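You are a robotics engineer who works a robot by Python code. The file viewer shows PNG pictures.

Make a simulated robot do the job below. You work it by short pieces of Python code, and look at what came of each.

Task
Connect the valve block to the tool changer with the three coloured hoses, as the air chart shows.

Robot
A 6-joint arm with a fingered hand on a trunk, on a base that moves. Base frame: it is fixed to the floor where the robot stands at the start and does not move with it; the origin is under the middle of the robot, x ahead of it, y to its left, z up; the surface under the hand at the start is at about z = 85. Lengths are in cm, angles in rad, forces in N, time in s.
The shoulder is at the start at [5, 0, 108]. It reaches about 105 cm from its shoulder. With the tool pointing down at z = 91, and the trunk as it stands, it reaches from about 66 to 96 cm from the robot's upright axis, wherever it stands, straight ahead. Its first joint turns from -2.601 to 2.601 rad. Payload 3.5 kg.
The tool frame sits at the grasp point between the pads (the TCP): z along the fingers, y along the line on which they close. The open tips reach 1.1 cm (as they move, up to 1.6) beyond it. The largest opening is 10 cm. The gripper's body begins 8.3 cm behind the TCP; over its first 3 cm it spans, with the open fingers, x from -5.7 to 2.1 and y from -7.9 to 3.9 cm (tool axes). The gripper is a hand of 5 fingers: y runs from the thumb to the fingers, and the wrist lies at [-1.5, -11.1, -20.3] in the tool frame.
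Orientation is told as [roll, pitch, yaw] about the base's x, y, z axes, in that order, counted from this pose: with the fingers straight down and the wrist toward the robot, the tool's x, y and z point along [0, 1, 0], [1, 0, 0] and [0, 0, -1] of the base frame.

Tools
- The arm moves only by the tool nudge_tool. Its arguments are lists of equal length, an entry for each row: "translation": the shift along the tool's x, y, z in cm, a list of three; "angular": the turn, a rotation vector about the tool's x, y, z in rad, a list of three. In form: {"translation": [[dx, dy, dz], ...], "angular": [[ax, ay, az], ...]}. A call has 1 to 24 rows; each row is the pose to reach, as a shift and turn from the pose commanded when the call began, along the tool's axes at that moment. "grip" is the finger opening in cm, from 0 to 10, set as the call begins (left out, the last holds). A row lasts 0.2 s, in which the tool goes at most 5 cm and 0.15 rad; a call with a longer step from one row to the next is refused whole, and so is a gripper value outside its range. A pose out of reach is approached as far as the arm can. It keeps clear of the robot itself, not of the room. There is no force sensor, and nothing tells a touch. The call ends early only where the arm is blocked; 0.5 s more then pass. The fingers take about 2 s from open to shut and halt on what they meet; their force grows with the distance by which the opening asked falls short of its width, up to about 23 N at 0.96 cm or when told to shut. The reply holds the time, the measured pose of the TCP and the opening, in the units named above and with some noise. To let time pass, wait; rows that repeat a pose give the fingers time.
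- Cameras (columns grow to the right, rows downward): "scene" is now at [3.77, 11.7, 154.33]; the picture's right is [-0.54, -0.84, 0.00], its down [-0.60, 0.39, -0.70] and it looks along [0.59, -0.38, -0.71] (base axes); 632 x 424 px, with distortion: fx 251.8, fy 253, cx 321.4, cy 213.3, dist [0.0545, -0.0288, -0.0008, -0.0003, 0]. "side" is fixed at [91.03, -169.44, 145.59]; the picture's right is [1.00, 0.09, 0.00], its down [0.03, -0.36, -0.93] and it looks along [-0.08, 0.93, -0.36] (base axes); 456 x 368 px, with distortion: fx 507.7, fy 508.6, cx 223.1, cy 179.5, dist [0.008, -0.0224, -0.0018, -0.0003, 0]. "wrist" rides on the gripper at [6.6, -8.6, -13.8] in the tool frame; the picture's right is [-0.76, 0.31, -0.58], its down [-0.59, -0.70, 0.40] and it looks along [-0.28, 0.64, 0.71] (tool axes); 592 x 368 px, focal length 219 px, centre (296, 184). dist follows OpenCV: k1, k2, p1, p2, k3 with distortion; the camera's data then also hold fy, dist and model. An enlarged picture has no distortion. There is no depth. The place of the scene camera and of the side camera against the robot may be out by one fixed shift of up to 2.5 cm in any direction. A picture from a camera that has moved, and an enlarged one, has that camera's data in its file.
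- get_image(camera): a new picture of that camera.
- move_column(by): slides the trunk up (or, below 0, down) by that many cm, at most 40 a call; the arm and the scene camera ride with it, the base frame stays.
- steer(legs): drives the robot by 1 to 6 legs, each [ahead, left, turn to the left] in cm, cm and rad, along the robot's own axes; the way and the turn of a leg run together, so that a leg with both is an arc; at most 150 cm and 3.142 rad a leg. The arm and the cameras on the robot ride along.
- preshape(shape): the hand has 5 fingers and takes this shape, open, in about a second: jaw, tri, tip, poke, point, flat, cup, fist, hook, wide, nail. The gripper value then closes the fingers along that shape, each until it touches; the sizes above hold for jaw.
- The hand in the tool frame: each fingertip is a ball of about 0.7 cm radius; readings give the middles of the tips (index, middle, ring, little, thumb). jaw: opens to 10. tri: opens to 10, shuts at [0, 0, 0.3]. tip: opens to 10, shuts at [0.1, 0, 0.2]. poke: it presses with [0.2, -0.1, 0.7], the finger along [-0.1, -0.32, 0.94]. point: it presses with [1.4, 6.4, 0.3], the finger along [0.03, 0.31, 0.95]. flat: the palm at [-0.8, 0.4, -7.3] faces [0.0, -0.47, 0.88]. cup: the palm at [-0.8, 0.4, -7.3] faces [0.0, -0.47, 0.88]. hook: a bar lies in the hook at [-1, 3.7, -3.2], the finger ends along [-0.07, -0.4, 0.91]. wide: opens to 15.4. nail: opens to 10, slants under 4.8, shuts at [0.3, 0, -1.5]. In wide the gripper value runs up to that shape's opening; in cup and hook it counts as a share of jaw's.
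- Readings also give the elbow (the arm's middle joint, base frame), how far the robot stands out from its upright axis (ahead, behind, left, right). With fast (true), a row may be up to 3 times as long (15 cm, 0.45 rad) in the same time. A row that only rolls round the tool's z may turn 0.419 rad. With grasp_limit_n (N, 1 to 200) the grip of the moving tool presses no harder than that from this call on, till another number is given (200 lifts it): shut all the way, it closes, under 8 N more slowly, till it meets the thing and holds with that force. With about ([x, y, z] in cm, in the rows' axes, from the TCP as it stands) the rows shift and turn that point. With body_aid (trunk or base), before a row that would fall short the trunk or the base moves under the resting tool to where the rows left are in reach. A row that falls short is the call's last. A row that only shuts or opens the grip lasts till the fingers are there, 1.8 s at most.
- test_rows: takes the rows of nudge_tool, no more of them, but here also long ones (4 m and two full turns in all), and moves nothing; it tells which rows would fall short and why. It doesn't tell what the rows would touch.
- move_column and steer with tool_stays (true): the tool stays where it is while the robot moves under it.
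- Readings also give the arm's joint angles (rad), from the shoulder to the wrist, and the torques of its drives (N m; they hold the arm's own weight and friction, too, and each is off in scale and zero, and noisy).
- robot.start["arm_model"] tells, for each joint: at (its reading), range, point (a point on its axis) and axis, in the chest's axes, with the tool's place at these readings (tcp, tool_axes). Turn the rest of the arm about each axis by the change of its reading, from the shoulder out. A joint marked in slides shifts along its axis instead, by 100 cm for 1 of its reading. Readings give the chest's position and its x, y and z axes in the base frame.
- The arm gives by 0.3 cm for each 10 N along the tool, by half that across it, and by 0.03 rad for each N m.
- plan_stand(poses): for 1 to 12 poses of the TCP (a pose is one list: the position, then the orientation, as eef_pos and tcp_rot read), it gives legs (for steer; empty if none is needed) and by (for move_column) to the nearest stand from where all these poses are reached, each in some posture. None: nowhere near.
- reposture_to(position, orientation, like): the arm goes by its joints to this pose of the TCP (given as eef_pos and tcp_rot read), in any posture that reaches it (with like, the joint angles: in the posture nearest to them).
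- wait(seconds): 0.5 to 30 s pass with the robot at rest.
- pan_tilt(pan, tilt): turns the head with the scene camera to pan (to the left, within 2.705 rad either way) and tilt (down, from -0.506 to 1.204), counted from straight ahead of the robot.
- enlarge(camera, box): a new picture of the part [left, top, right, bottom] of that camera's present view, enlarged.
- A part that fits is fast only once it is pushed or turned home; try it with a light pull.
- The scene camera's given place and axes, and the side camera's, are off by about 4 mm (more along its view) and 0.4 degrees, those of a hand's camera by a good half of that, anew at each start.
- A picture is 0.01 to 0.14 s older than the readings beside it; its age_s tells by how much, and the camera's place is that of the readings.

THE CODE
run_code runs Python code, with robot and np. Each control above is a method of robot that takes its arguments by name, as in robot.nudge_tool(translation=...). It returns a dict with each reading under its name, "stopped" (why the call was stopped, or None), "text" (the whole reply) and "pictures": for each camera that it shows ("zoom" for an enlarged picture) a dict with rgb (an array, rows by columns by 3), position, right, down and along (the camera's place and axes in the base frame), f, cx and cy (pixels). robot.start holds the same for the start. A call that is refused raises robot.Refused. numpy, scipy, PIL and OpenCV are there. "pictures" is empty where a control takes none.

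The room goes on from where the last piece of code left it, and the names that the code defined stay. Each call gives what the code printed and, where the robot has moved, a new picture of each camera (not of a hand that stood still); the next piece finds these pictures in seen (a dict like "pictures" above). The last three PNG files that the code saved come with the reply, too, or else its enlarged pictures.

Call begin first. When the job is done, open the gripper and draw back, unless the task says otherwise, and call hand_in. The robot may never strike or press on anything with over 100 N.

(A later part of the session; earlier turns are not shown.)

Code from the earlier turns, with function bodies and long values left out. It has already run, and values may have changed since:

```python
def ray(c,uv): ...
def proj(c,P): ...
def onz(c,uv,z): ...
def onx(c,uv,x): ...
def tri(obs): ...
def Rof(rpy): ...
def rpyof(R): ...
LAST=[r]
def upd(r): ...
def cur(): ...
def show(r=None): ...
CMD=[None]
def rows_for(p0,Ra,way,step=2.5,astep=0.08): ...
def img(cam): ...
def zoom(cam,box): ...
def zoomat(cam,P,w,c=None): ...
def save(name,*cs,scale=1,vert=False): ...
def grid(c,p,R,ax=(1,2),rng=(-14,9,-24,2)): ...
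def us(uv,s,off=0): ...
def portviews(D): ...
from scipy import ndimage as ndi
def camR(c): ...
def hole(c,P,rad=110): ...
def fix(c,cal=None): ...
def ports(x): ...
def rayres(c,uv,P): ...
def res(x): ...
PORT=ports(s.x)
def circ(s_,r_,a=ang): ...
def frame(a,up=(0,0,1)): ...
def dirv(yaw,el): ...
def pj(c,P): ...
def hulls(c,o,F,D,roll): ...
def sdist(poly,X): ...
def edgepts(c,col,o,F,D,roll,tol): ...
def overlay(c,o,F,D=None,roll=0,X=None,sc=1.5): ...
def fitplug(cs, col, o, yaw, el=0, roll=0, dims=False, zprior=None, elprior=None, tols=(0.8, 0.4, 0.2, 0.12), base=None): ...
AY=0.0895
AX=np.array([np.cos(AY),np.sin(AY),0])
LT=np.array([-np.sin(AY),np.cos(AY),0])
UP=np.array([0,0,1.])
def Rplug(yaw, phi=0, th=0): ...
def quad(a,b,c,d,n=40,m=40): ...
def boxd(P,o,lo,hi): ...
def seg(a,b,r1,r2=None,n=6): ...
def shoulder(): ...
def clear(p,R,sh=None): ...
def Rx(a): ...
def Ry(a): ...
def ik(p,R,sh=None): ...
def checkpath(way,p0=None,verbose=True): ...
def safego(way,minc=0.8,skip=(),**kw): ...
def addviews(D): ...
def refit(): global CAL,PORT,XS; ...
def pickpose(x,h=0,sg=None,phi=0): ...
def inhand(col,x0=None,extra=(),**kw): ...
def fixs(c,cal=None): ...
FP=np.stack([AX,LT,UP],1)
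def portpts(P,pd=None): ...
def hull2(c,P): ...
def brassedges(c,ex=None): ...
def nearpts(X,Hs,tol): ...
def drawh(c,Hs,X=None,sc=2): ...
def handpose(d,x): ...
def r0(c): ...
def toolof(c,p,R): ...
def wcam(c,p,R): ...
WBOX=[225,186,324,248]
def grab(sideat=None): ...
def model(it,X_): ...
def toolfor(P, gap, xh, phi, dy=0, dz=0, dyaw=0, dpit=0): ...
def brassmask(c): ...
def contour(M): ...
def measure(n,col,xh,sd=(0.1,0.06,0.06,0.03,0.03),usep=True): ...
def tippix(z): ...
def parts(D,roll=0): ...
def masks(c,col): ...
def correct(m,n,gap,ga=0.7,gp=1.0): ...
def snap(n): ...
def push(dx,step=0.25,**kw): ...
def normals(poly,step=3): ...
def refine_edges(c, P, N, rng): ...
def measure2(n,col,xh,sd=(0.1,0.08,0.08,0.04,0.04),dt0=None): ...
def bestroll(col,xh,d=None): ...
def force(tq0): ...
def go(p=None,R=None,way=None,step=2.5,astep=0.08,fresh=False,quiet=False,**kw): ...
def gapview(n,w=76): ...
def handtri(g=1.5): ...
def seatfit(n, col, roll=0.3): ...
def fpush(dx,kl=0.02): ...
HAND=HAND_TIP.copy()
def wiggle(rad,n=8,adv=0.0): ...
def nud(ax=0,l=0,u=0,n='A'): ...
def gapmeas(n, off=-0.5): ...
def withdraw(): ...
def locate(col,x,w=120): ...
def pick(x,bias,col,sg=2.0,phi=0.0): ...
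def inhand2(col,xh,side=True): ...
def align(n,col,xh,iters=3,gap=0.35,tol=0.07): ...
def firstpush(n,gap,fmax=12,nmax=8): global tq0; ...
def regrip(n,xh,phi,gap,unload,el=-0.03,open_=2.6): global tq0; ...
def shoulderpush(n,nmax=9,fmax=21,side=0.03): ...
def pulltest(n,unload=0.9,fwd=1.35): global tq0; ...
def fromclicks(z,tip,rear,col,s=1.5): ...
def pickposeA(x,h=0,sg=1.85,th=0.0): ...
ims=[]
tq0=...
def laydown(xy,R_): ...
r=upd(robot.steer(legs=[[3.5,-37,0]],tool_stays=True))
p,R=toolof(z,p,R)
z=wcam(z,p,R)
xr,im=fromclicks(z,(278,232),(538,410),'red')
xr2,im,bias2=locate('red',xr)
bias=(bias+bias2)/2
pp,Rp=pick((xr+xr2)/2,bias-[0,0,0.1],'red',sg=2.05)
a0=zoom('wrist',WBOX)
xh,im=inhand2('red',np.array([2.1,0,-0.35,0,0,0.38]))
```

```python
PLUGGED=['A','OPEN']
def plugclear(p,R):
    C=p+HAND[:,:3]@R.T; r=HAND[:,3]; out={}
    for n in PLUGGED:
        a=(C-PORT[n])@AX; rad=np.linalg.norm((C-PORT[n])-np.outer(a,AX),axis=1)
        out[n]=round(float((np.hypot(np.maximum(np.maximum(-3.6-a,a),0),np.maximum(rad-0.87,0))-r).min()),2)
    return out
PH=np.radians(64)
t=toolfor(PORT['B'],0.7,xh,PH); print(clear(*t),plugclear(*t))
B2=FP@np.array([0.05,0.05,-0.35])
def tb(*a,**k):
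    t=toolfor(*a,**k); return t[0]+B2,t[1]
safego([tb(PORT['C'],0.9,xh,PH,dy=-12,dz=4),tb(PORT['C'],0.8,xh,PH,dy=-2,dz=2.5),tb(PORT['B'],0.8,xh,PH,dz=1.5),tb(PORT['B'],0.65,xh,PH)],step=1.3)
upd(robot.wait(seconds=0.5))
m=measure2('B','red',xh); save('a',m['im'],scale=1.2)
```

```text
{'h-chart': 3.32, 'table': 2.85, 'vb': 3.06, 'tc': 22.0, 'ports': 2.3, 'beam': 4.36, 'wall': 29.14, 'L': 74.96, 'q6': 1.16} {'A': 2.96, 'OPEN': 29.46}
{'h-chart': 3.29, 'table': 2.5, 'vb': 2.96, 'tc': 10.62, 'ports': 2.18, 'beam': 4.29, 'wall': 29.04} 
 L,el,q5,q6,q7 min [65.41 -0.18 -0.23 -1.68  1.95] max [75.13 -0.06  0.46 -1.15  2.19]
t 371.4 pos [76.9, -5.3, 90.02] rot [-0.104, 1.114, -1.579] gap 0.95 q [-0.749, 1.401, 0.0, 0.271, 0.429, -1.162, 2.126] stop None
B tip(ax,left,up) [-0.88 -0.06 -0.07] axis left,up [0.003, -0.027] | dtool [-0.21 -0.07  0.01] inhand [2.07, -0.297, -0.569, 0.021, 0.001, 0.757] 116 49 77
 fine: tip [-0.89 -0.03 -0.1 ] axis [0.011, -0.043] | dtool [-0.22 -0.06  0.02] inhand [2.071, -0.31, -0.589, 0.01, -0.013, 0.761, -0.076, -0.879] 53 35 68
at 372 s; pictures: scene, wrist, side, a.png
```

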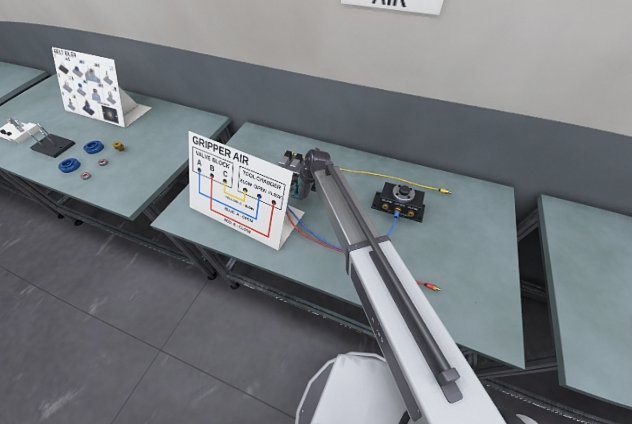

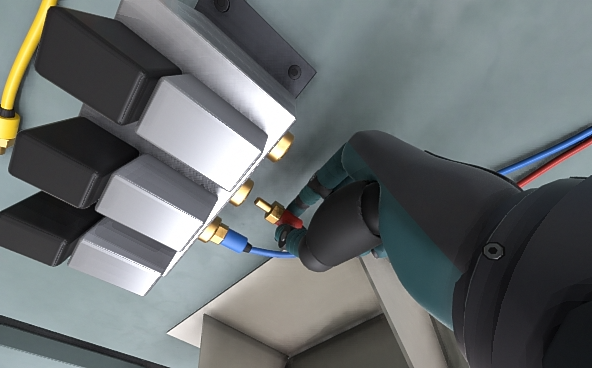

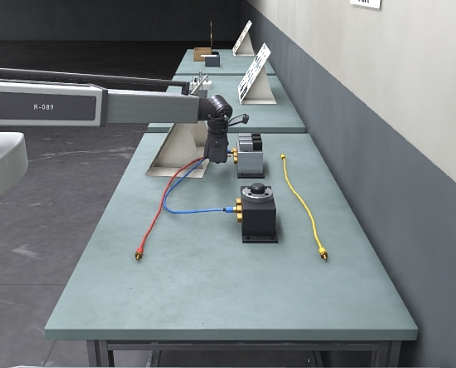

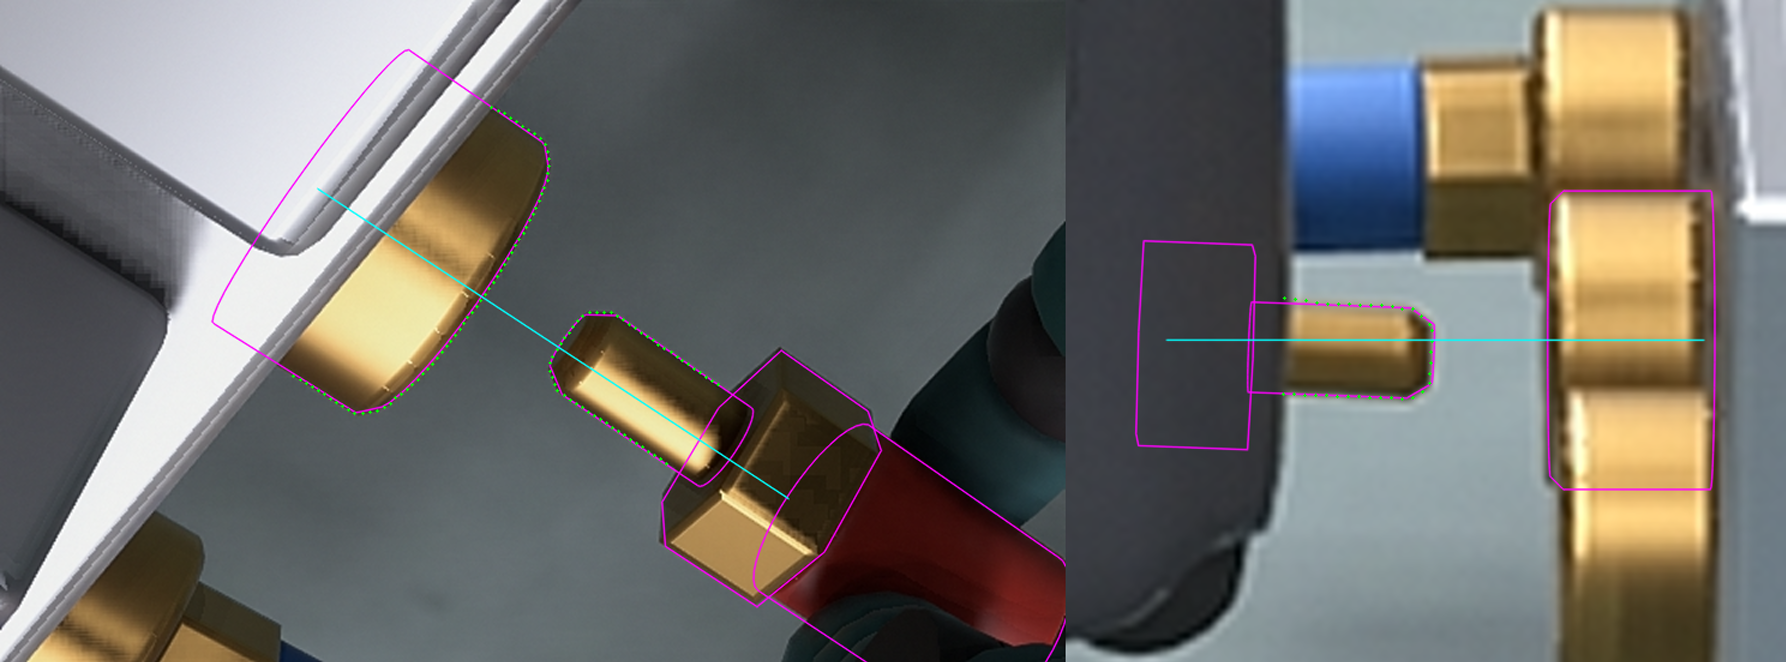

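```python
go(way=[correct(m,'B',0.35)],step=0.4,astep=0.03,quiet=True)
m=align('B','red',m['xh'],iters=2); save('a',m['im'])
if np.hypot(*m['e'][1:])<0.09:
    ims=firstpush('B',-m['e'][0],fmax=11); save('b',*ims[-3:],vert=True)
```

```text
B tip(ax,left,up) [-0.35 -0.03 -0.04] axis left,up [-0.004, -0.008] | dtool [-0.14 -0.07  0.01] inhand [2.06, -0.312, -0.602, 0.018, -0.007, 0.753] 115 50 76
 fine: tip [-0.35  0.01 -0.08] axis [0.011, -0.035] | dtool [-0.16 -0.05  0.02] inhand [2.073, -0.314, -0.605, 0.0, -0.033, 0.767, -0.035, -0.967] 48 28 62
B tip(ax,left,up) [-0.3  -0.05  0.1 ] axis left,up [-0.004, 0.014] | dtool [-0.12 -0.03  0.03] inhand [2.061, -0.314, -0.609, 0.015, -0.017, 0.76] 116 50 73
 fine: tip [-0.31  0.01  0.02] axis [0.005, -0.003] | dtool [-0.14  0.01 -0.01] inhand [2.067, -0.323, -0.62, 0.004, -0.032, 0.76, 0.19, -0.771] 53 18 68
F [1.4 0.5 1.5] tcp [ 77.16 -12.03  89.97] tips [0.06, 1.29, 0.28] [0.14, -1.02, 0.27] gap [0.07]
F [2.9 0.5 1.9] tcp [ 77.44 -12.13  90.  ] tips [0.06, 1.29, 0.28] [0.14, -1.02, 0.27] gap [0.07]
F [5.2 0.9 2.4] tcp [ 77.51 -12.04  89.99] tips [0.06, 1.29, 0.28] [-0.02, -1.04, 0.18] gap [0.07]
F [4.7 0.8 2. ] tcp [ 77.71 -12.09  89.94] tips [0.06, 1.29, 0.28] [-0.02, -1.04, 0.18] gap [0.05]
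F [6.3 1.3 1.2] tcp [ 77.87 -12.07  89.9 ] tips [0.06, 1.29, 0.28] [-0.02, -1.04, 0.18] gap [0.05]
F [9.3 1.8 2.3] tcp [ 77.99 -11.95  90.03] tips [0.09, 1.42, 0.36] [-0.09, -0.96, 0.16] gap [0.05]
F [12.9  2.7  2.8] tcp [ 78.3  -12.08  89.85] tips [0.09, 1.42, 0.36] [-0.09, -0.96, 0.16] gap [0.05]
at 378 s; pictures: scene, wrist, side, a.png, b.png
```

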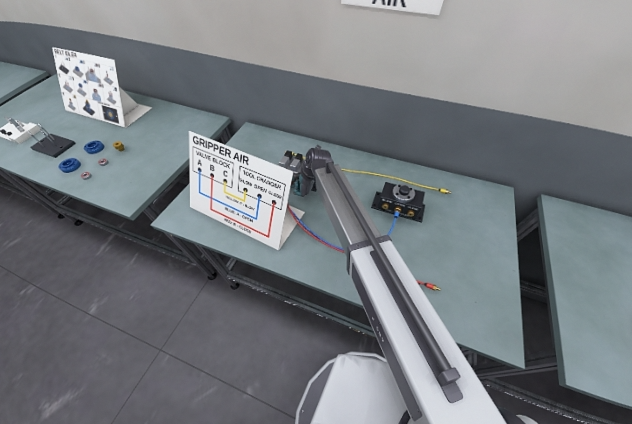

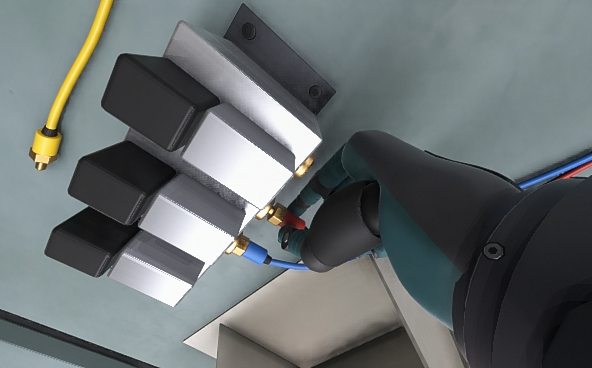

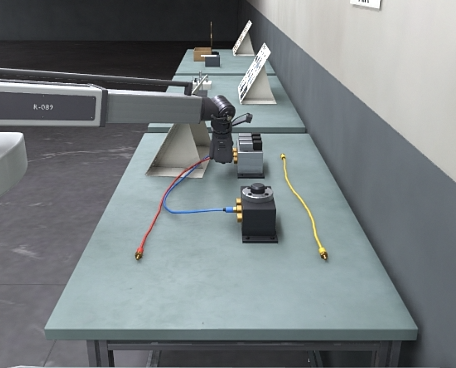

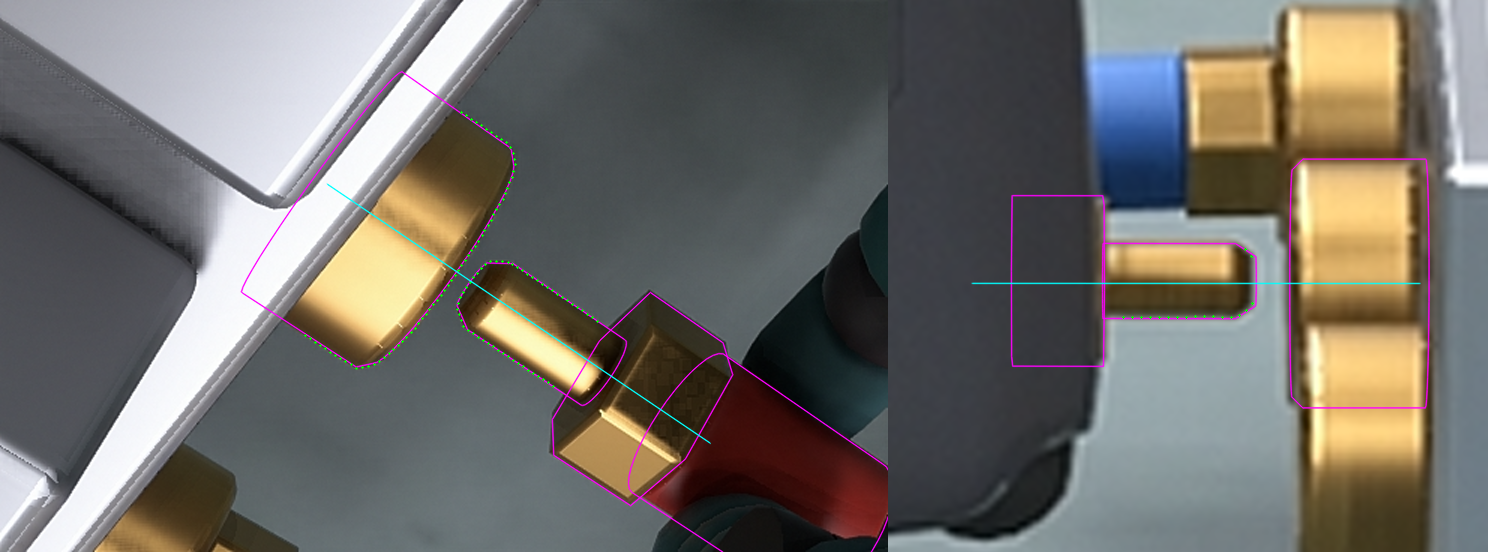

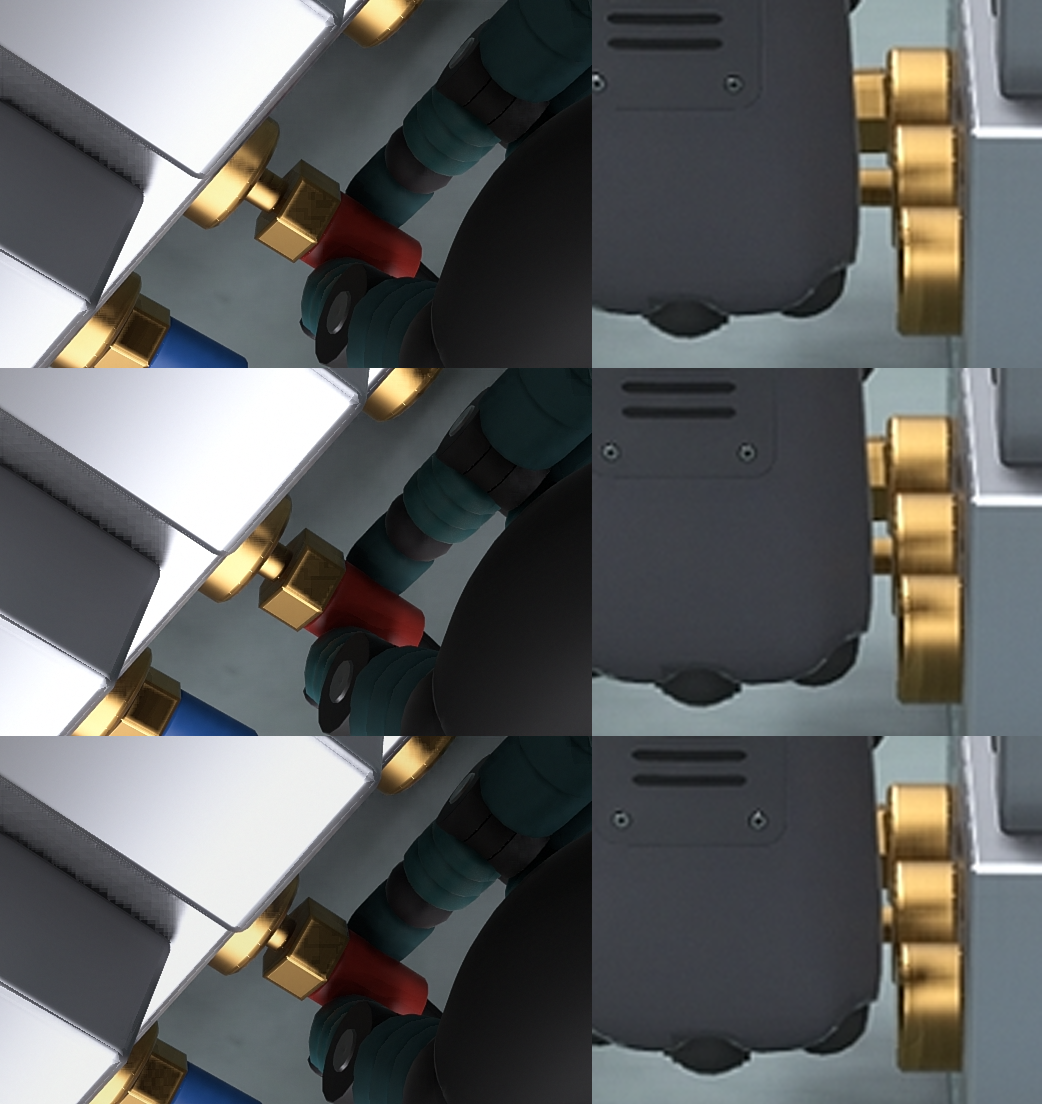

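```python
print(clear(*toolfor(PORT['B'],-1.05,np.array([3.6,0,-0.3,0,-0.03,0]),PH)),plugclear(*toolfor(PORT['B'],-1.05,np.array([3.6,0,-0.3,0,-0.03,0]),PH)))
regrip('B',m['xh'],PH,0.4,0.55,open_=2.6)
seatfit.gap=0.4
print(gapmeas('B'))
save('a',seatfit('B','red',0.76),snap('B'),vert=True)
```

```text
{'h-chart': 3.01, 'table': 2.3, 'vb': 3.16, 'tc': 22.28, 'ports': 2.24, 'beam': 3.48, 'wall': 30.04, 'L': 74.43, 'q6': 1.09} {'A': 2.6, 'OPEN': 29.41}
F [1.8 0.7 1.7] tcp [ 77.94 -12.1   89.9 ] tips [0.09, 1.42, 0.36] [0.01, -0.99, 0.3] gap [0.07]
off [ 0.    0.11 -0.32]
{'h-chart': 3.13, 'table': 1.99, 'vb': 2.12, 'tc': 21.97, 'ports': 1.21, 'beam': 3.56, 'wall': 28.97} 
 L,el,q5,q6,q7 min [74.65 -0.18  0.39 -1.1   2.14] max [75.19 -0.18  0.39 -1.09  2.14]
t 381.1 pos [77.14, -5.04, 89.69] rot [0.039, 1.118, -1.474] gap 2.61 q [-0.763, 1.393, 0.0, 0.264, 0.391, -1.093, 2.143] stop None
[0.07, 0.47, 2.11]
seat fit [-0.2  -0.09  0.19  0.54  0.79  0.02  0.01] hex front in tool [3.47 0.16 0.44] axis in tool [0.999, -0.017, 0.044] grip pt [1.63 0.19 0.36]
at 382 s; pictures: scene, wrist, side, a.png
```

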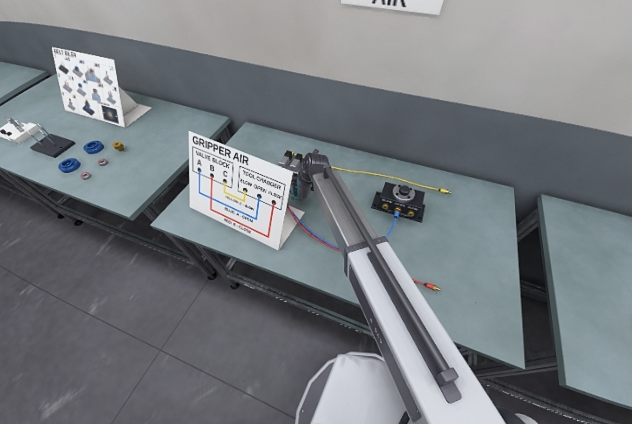

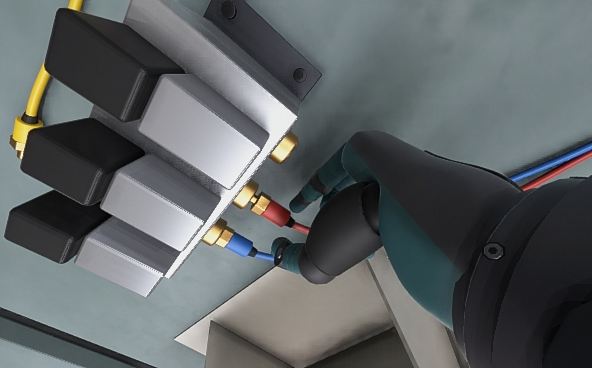

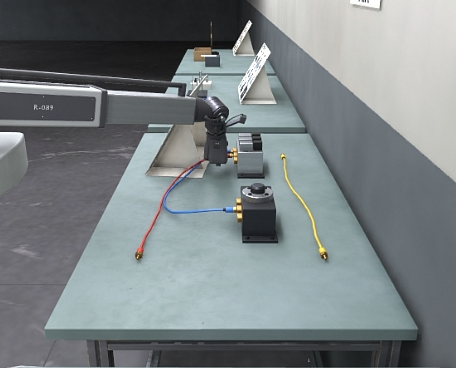

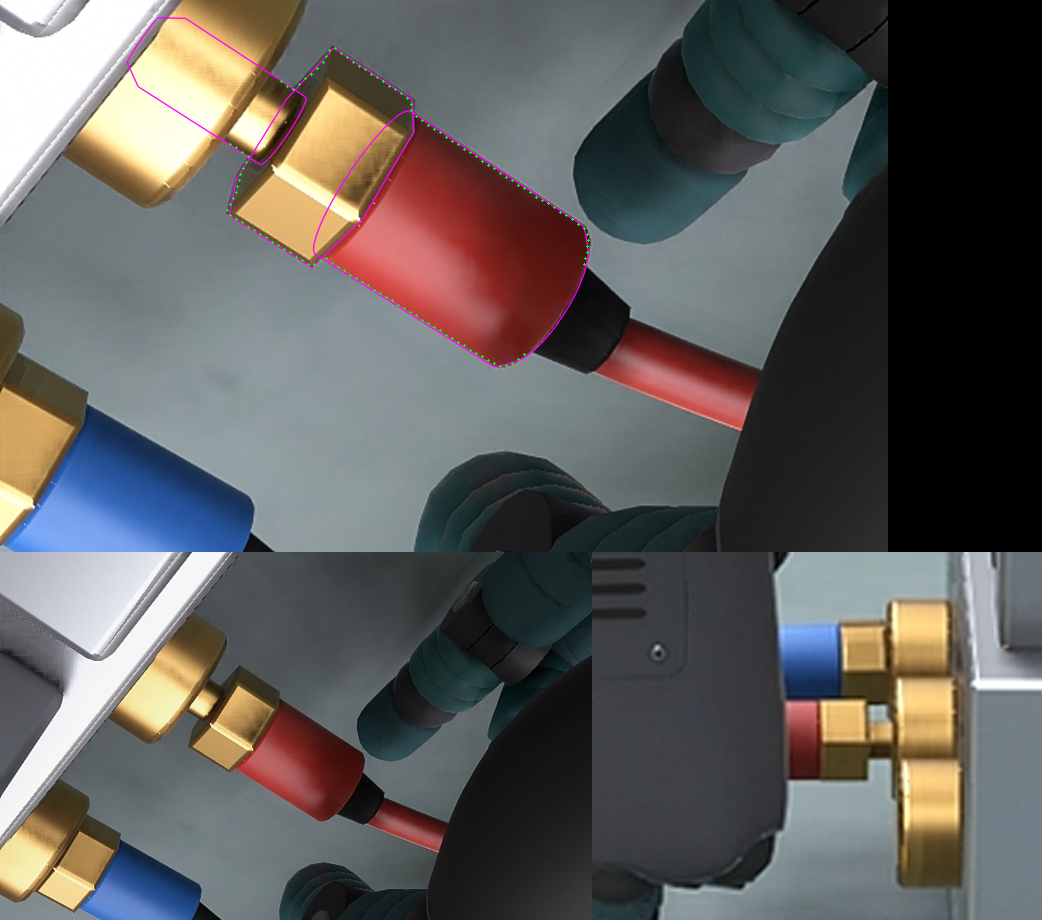

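```python
def gapmeas(n,off=-0.5):
    P=PORT[n]; cs=fixs(zoomat('side',P+[-1.9,0,0.5],76)); im=np.array(cs['rgb'],float)
    S=np.arange(-0.3,2.0,0.02); dn=-np.array(cs['down']); q=pj(cs,P+dn*off-np.outer(S,AX))
    V=np.stack([ndi.map_coordinates(im[...,k],[q[:,1],q[:,0]],order=1) for k in range(3)],1)
    br=((V[:,0]-V[:,2])>0)&((V[:,1]-V[:,2])>0.35*(V[:,0]-V[:,2])); ch=np.nonzero(np.diff(br.astype(int)))[0]
    return [round(float(S[i]+0.01),2) for i in ch]
ims=shoulderpush('B',nmax=8,fmax=18,side=0.025); save('a',*ims[-4:],vert=True)
```

```text
F [ 2.02 -1.84 -2.11] [0.14, 1.21, 0.28] [-0.07, -0.68, 0.16]
F [ 4.8 -1.5 -1.5] tcp [ 76.38 -11.8   89.67] tips [0.14, 1.21, 0.28] [0.01, -0.6, 0.24] gap [0.07, 0.43, 1.35]
F [ 7.4 -0.7 -1.2] tcp [ 76.45 -11.8   89.68] tips [0.14, 1.21, 0.28] [-0.05, -0.68, 0.16] gap [0.07, 0.43, 1.35]
F [11.4 -0.9 -2.1] tcp [ 76.4  -11.78  89.67] tips [0.14, 1.21, 0.28] [-0.05, -0.68, 0.16] gap [0.07, 0.43, 1.35]
F [15.7  0.3 -1.4] tcp [ 76.64 -11.82  89.54] tips [0.14, 1.21, 0.28] [-0.18, -0.55, 0.15] gap [0.09, 0.41, 1.35]
F [19.6  1.3  0.5] tcp [ 76.69 -11.78  89.55] tips [0.12, 1.27, 0.23] [-0.18, -0.5, 0.18] gap [0.09, 0.41, 1.35]
at 387 s; pictures: scene, wrist, side, a.png
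```

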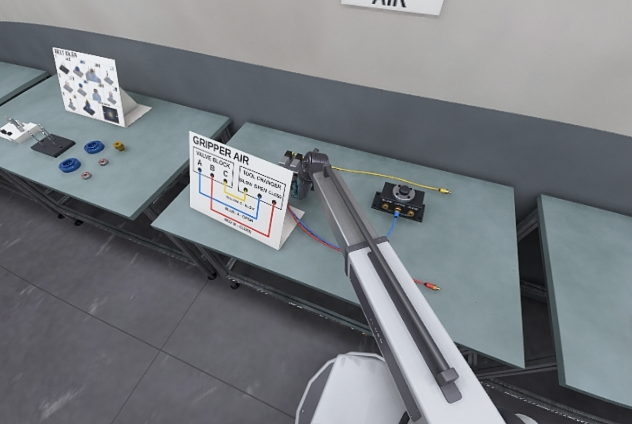

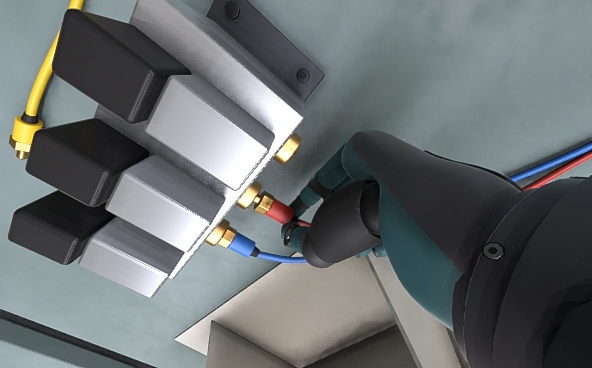

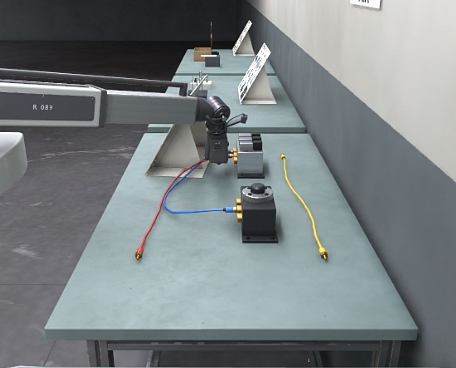

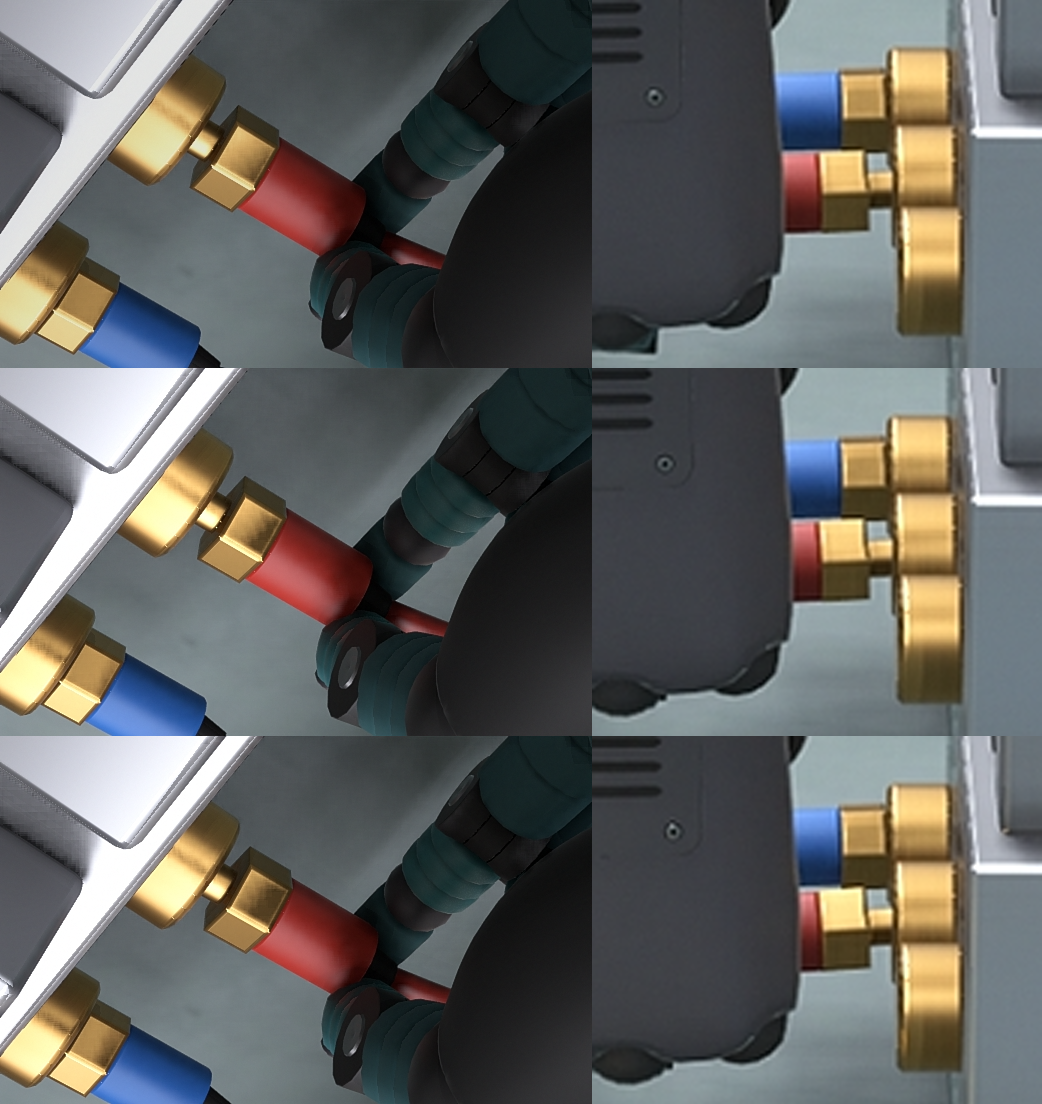

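```python
def steerhome(n,l,u,nmax=6):
    ims=[]; f0=force(tq0)[0]
    for i in range(nmax):
        f=nud(0.0,l,u,n); ims.append(snap(n))
        if f[0]<f0-4.5: break
    else: return ims
    for i in range(6):
        f=nud(0.15,l*0.2,u*0.2,n)
        if f[0]>21: break
    ims.append(snap(n)); return ims
ims=steerhome('B',0.02,0.075); save('a',*ims[-4:],vert=True)
```

```text
F [19.9  1.7  0.1] tcp [ 76.61 -11.74  89.56] tips [0.12, 1.27, 0.23] [-0.18, -0.5, 0.18] gap [0.09, 0.41, 1.35]
F [18.6  1.7  2.1] tcp [ 76.6  -11.73  89.61] tips [0.12, 1.27, 0.23] [-0.18, -0.5, 0.18] gap [0.09, 0.39, 1.35]
F [20.6  2.1  2.9] tcp [ 76.71 -11.64  89.84] tips [0.09, 1.38, 0.32] [-0.18, -0.5, 0.18] gap [0.09, 0.41, 1.35]
F [18.5  2.1  3.3] tcp [ 76.7  -11.65  89.86] tips [0.09, 1.38, 0.32] [-0.18, -0.5, 0.18] gap [0.09, 0.39, 1.33]
F [18.5  2.1  3.6] tcp [ 76.62 -11.61  89.81] tips [0.09, 1.38, 0.32] [-0.18, -0.5, 0.18] gap [0.07, 0.39, 1.31]
F [13.3  1.5  3.5] tcp [ 76.99 -11.62  89.87] tips [0.09, 1.38, 0.32] [-0.26, -0.43, 0.19] gap [0.99]
F [12.7  1.7  3.7] tcp [ 77.03 -11.58  89.9 ] tips [0.09, 1.38, 0.32] [-0.26, -0.43, 0.19] gap [0.93]
F [15.   1.   4.1] tcp [ 77.   -11.6   90.03] tips [0.09, 1.38, 0.32] [-0.26, -0.43, 0.19] gap [0.93]
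F [19.8  1.8  4.3] tcp [ 77.03 -11.58  90.04] tips [0.09, 1.38, 0.32] [-0.15, -0.37, 0.04] gap [0.93]
F [24.3  1.8  4.7] tcp [ 77.14 -11.65  90.06] tips [0.07, 1.52, 0.27] [-0.15, -0.37, 0.04] gap [0.91]
at 391 s; pictures: scene, wrist, side, a.png
```

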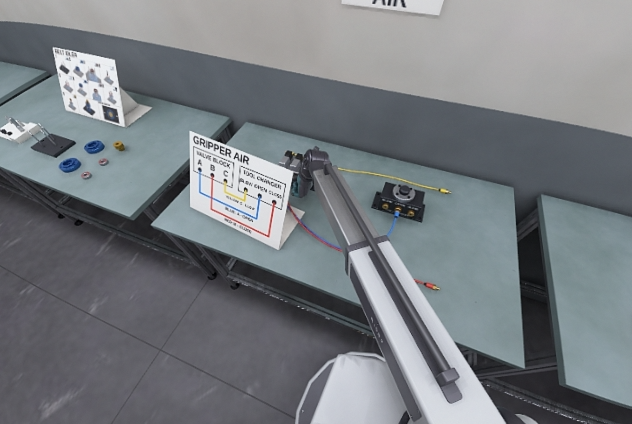

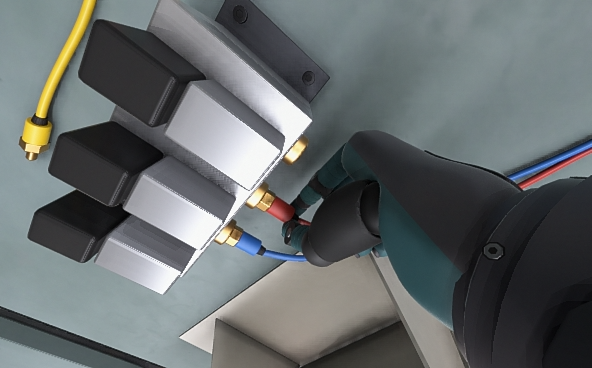

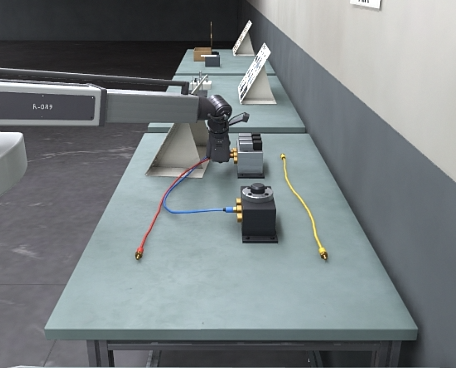

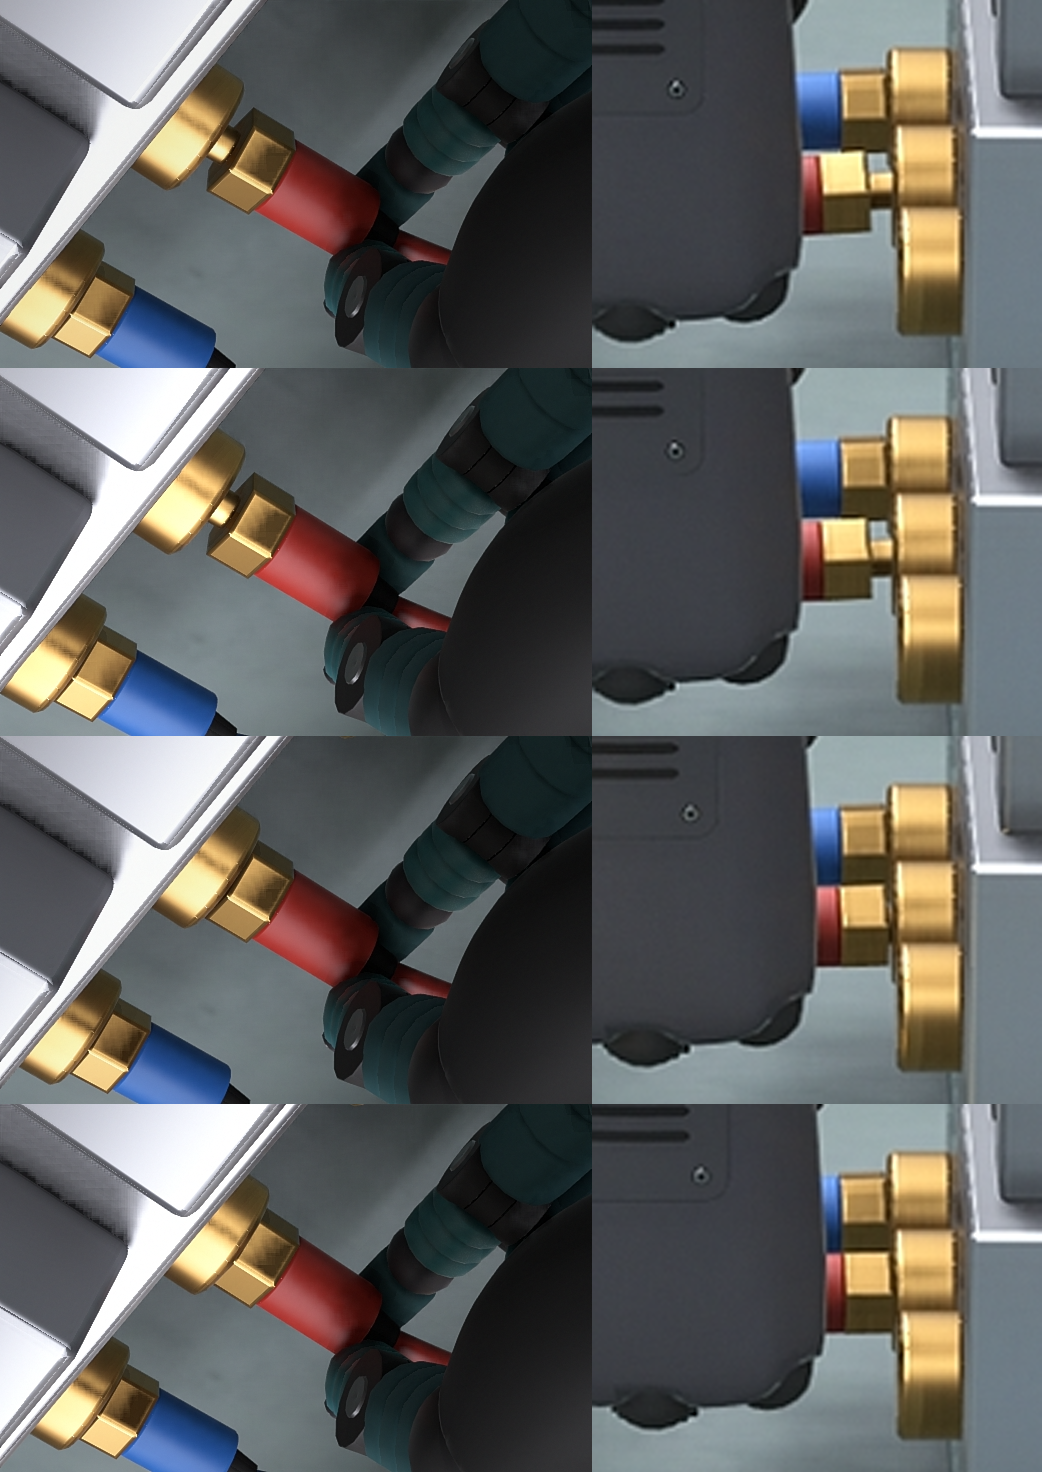

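```python
nud(-0.95,-0.05,-0.2,'B'); go(grip=2.4,grasp_limit_n=200,quiet=True); print(gapmeas('B')); a1=snap('B'); PLUGGED.append('B')
withdraw()
safego([(np.array([82,-36,104.]),Rplug(0.5,0.6)),(np.array([90,-54,108.]),Rplug(1.3,0))],step=3)
r=upd(robot.steer(legs=[[-2.5,30,0]],tool_stays=True)); CMD[0]=None
print(r['stopped'],r['robot x, y, heading'],r['chest position']); show()
upd(robot.pan_tilt(pan=-0.2,tilt=0.95))
z=fixs(zoom('side',[100,210,200,290])); save('a',z,scale=2); save('b',a1)
```

```text
F [ 2.  -0.2 -0.4] tcp [ 76.83 -11.66  90.02] tips [0.12, 1.36, 0.31] [-0.08, -0.47, 0.21] gap [0.93]
[0.93]
{'h-chart': 4.17, 'table': 3.11, 'vb': 2.54, 'tc': 8.02, 'ports': 1.66, 'beam': 4.58, 'wall': 29.26} 
 L,el,q5,q6,q7 min [62.5  -0.17  0.39 -1.31  1.91] max [74.19 -0.07  0.44 -1.11  2.13]
t 398.1 pos [79.76, -26.78, 98.9] rot [0.041, 1.118, -1.473] gap 2.36 q [-0.478, 1.506, 0.0, 0.147, 0.438, -1.311, 1.915] stop None
{'h-chart': 17.89, 'table': 11.92, 'vb': 15.74, 'tc': 6.44, 'ports': 9.0, 'beam': 23.08, 'wall': 26.45} 
 L,el,q5,q6,q7 min [58.39 -0.05 -0.36 -1.65  0.62] max [66.13  0.11  0.4  -1.14  1.89]
t 403.1 pos [90.15, -54.07, 108.23] rot [0.0, -0.002, -0.271] gap 2.36 q [-0.29, 1.688, 0.0, 0.103, -0.363, -1.145, 0.623] stop None
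None [15.88, -39.73, 0.006] [15.84, -39.4, 121.76]
t 409.6 pos [90.04, -53.95, 108.27] rot [0.001, -0.002, -0.273] gap 2.36 q [0.227, 1.684, 0.0, 0.12, -0.033, -1.038, 0.054] stop None
at 411 s; pictures: scene, wrist, side, a.png, b.png
```

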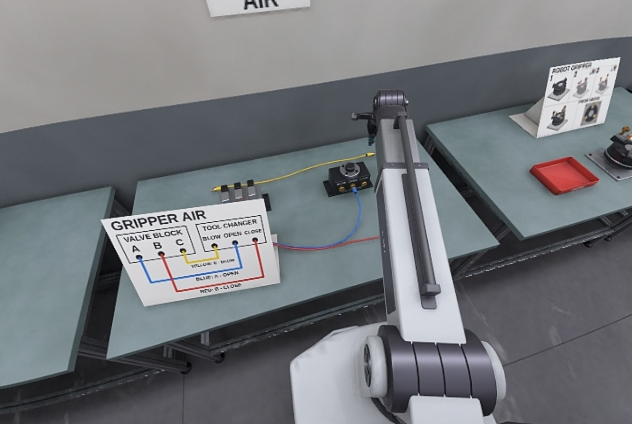

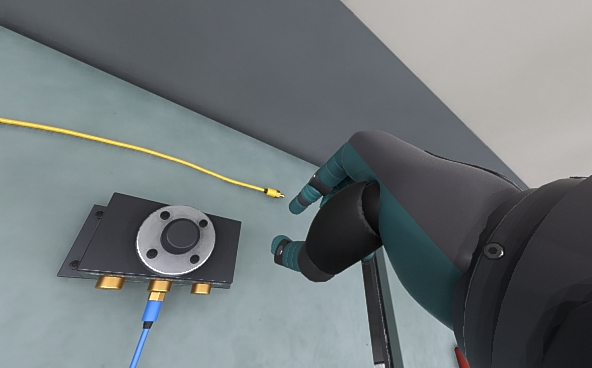

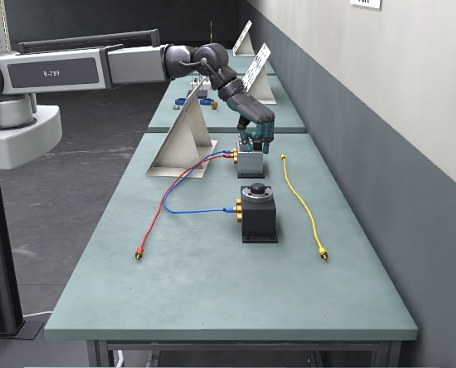

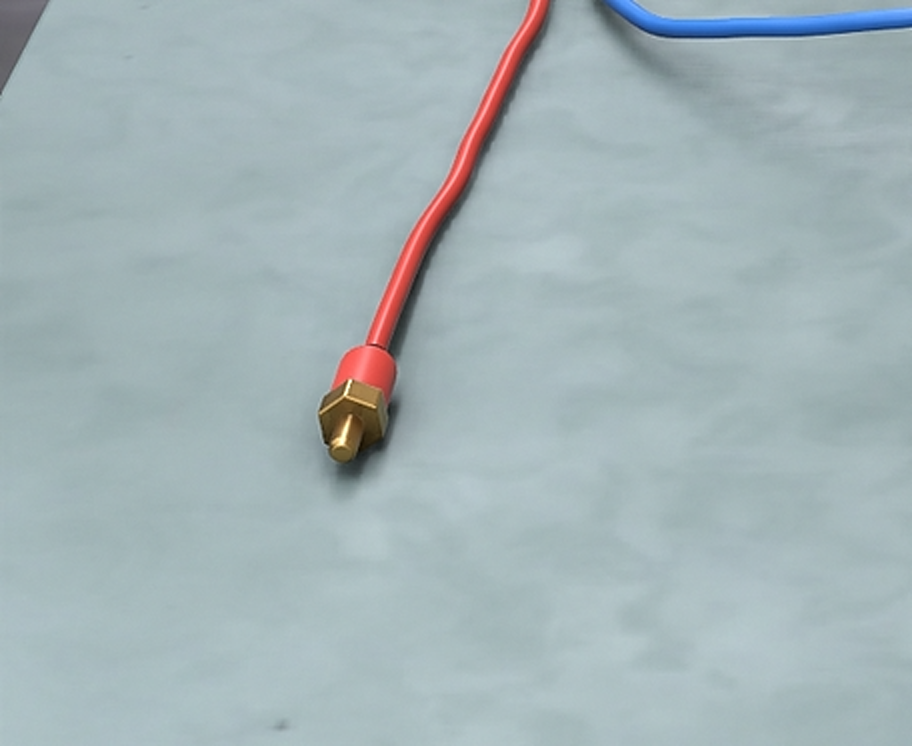

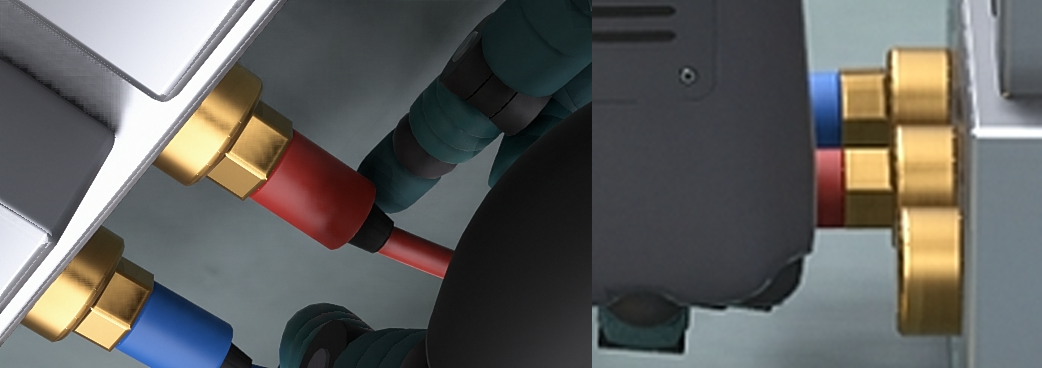

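```python
def hoverright(z,tip,rear,col):
    a_=onz(z,us(tip,2),85.78); b_=onz(z,us(rear,2),85.7); yw=np.arctan2(*(a_-b_)[[1,0]])
    x=np.r_[a_-1.5*dirv(yw,0)+[-0.35,-0.45,0],yw,0,0.3]; print(x)
    pp,Rp=pickpose(x,3.5,2.0,phi=0.05)
    safego([(np.array([78,-60,104.]),Rplug(0.3,0.1)),(pp+[4,1,9],Rplug(-0.8,0.3)),(pp+[0,0,2],Rplug(x[3],0.15)),(pp,Rp)],grip=3.0,grasp_limit_n=200,step=3,astep=0.1)
    return locate(col,x)
xr2,im,bias=hoverright(z,(340,452),(377,350),'red'); print(bias); save('a',im)
```

```text
[ 63.29 -67.7   85.78  -1.5    0.     0.3 ]
{'h-chart': 31.97, 'table': 3.73, 'vb': 40.57, 'tc': 9.05, 'ports': 9.0, 'beam': 29.01, 'wall': 27.12} 
 L,el,q5,q6,q7 min [52.82 -0.2  -0.48 -1.89  0.13] max [59.26  0.11 -0.07 -1.04  2.63]
t 419.3 pos [63.03, -65.77, 89.86] rot [0.022, 0.049, -3.069] gap 3.11 q [0.431, 1.379, 0.0, 0.105, -0.305, -1.895, 2.628] stop None
fit [63.293, -67.847, 85.79, -1.488, 0.001, 0.747] med res cm 0.004 [148]
[-0.01 -0.14  0.25]
at 419 s; pictures: scene, wrist, side, a.png
```

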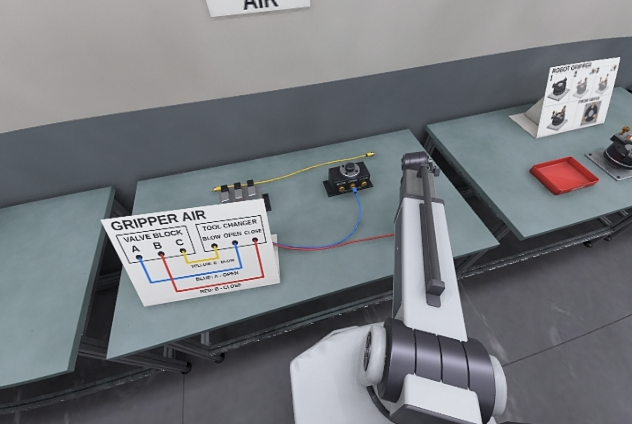

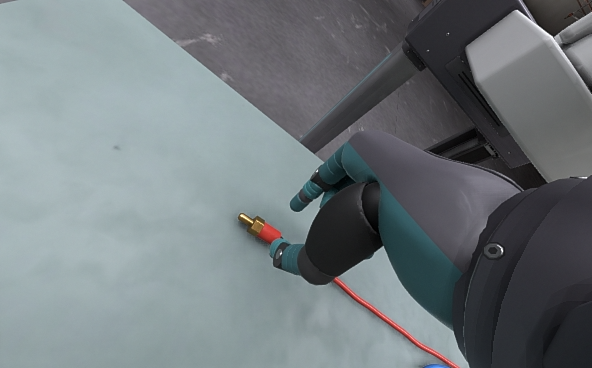

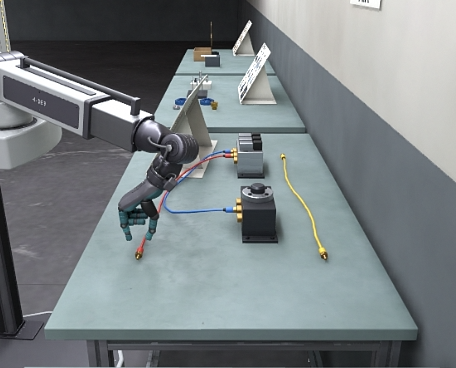

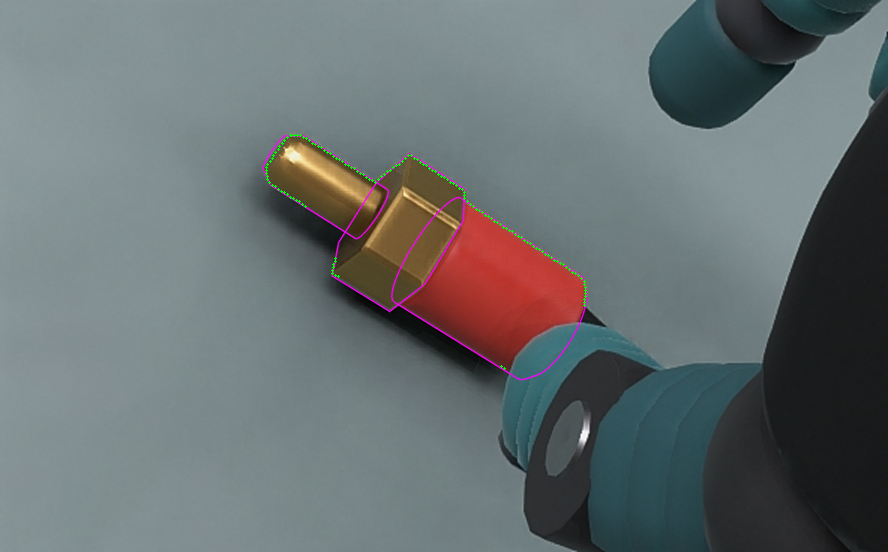

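```python
pp,Rp=pick(xr2,bias-[0,0,0.1],'red',sg=2.05,phi=0.0)
PH=0.35
safego([(pp+[0,0.8,2],Rp),(pp+[1,3,5],Rplug(-1.35,0.2)),(np.array([70,-59,93.]),Rplug(-0.7,0.3)),(PORT['CLOSE']-7*AX+2.5*UP-1.5*LT,Rplug(AY,PH))],skip=('table',),step=1.5)
xh,im=inhand2('red',np.array([2.05,-0.2,-0.45,0.03,0.02,0.7])); save('a',im)
t=toolfor(PORT['CLOSE'],0.7,xh,PH); print(clear(*t),plugclear(*t))
```

```text
{'h-chart': 41.72, 'table': 0.06, 'vb': 47.56, 'tc': 12.61, 'ports': 9.0, 'beam': 33.6, 'wall': 41.49} 
 L,el,q5,q6,q7 min [59.04 -0.26 -0.33 -1.89  2.64] max [60.11 -0.22 -0.31 -1.87  2.65]
t 420.7 pos [63.1, -65.64, 86.32] rot [0.019, 0.006, -3.061] gap 3.15 q [0.422, 1.314, 0.0, 0.122, -0.319, -1.874, 2.641] stop None
[[0.2, 1.32, 0.32], [-0.78, -1.56, -4.89], [-2.3, -1.88, -5.57], [-3.18, -1.75, -6.26], [0.03, -1.08, 0.17]] 0.93
{'h-chart': 31.41, 'table': 1.06, 'vb': 38.77, 'tc': 7.06, 'ports': 6.41, 'beam': 27.67, 'wall': 32.61} 
 L,el,q5,q6,q7 min [53.47 -0.25 -0.32 -1.9   1.31] max [59.71 -0.11 -0.26 -1.36  2.65]
t 429.9 pos [78.47, -55.1, 92.2] rot [0.001, 0.348, -1.484] gap 0.92 q [0.223, 1.454, 0.0, 0.096, -0.286, -1.372, 1.309] stop None
inhand [2.058, -0.439, -0.442, -0.044, 0.015, 0.765] side shift [-0.02  0.02  0.05] 110 82
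{'h-chart': 30.19, 'table': 3.72, 'vb': 36.33, 'tc': 3.57, 'ports': 3.24, 'beam': 25.99, 'wall': 30.04, 'L': 59.78, 'q6': 1.34} {'A': 48.64, 'OPEN': 1.59, 'B': 44.39}
at 430 s; pictures: scene, wrist, side, a.png
```

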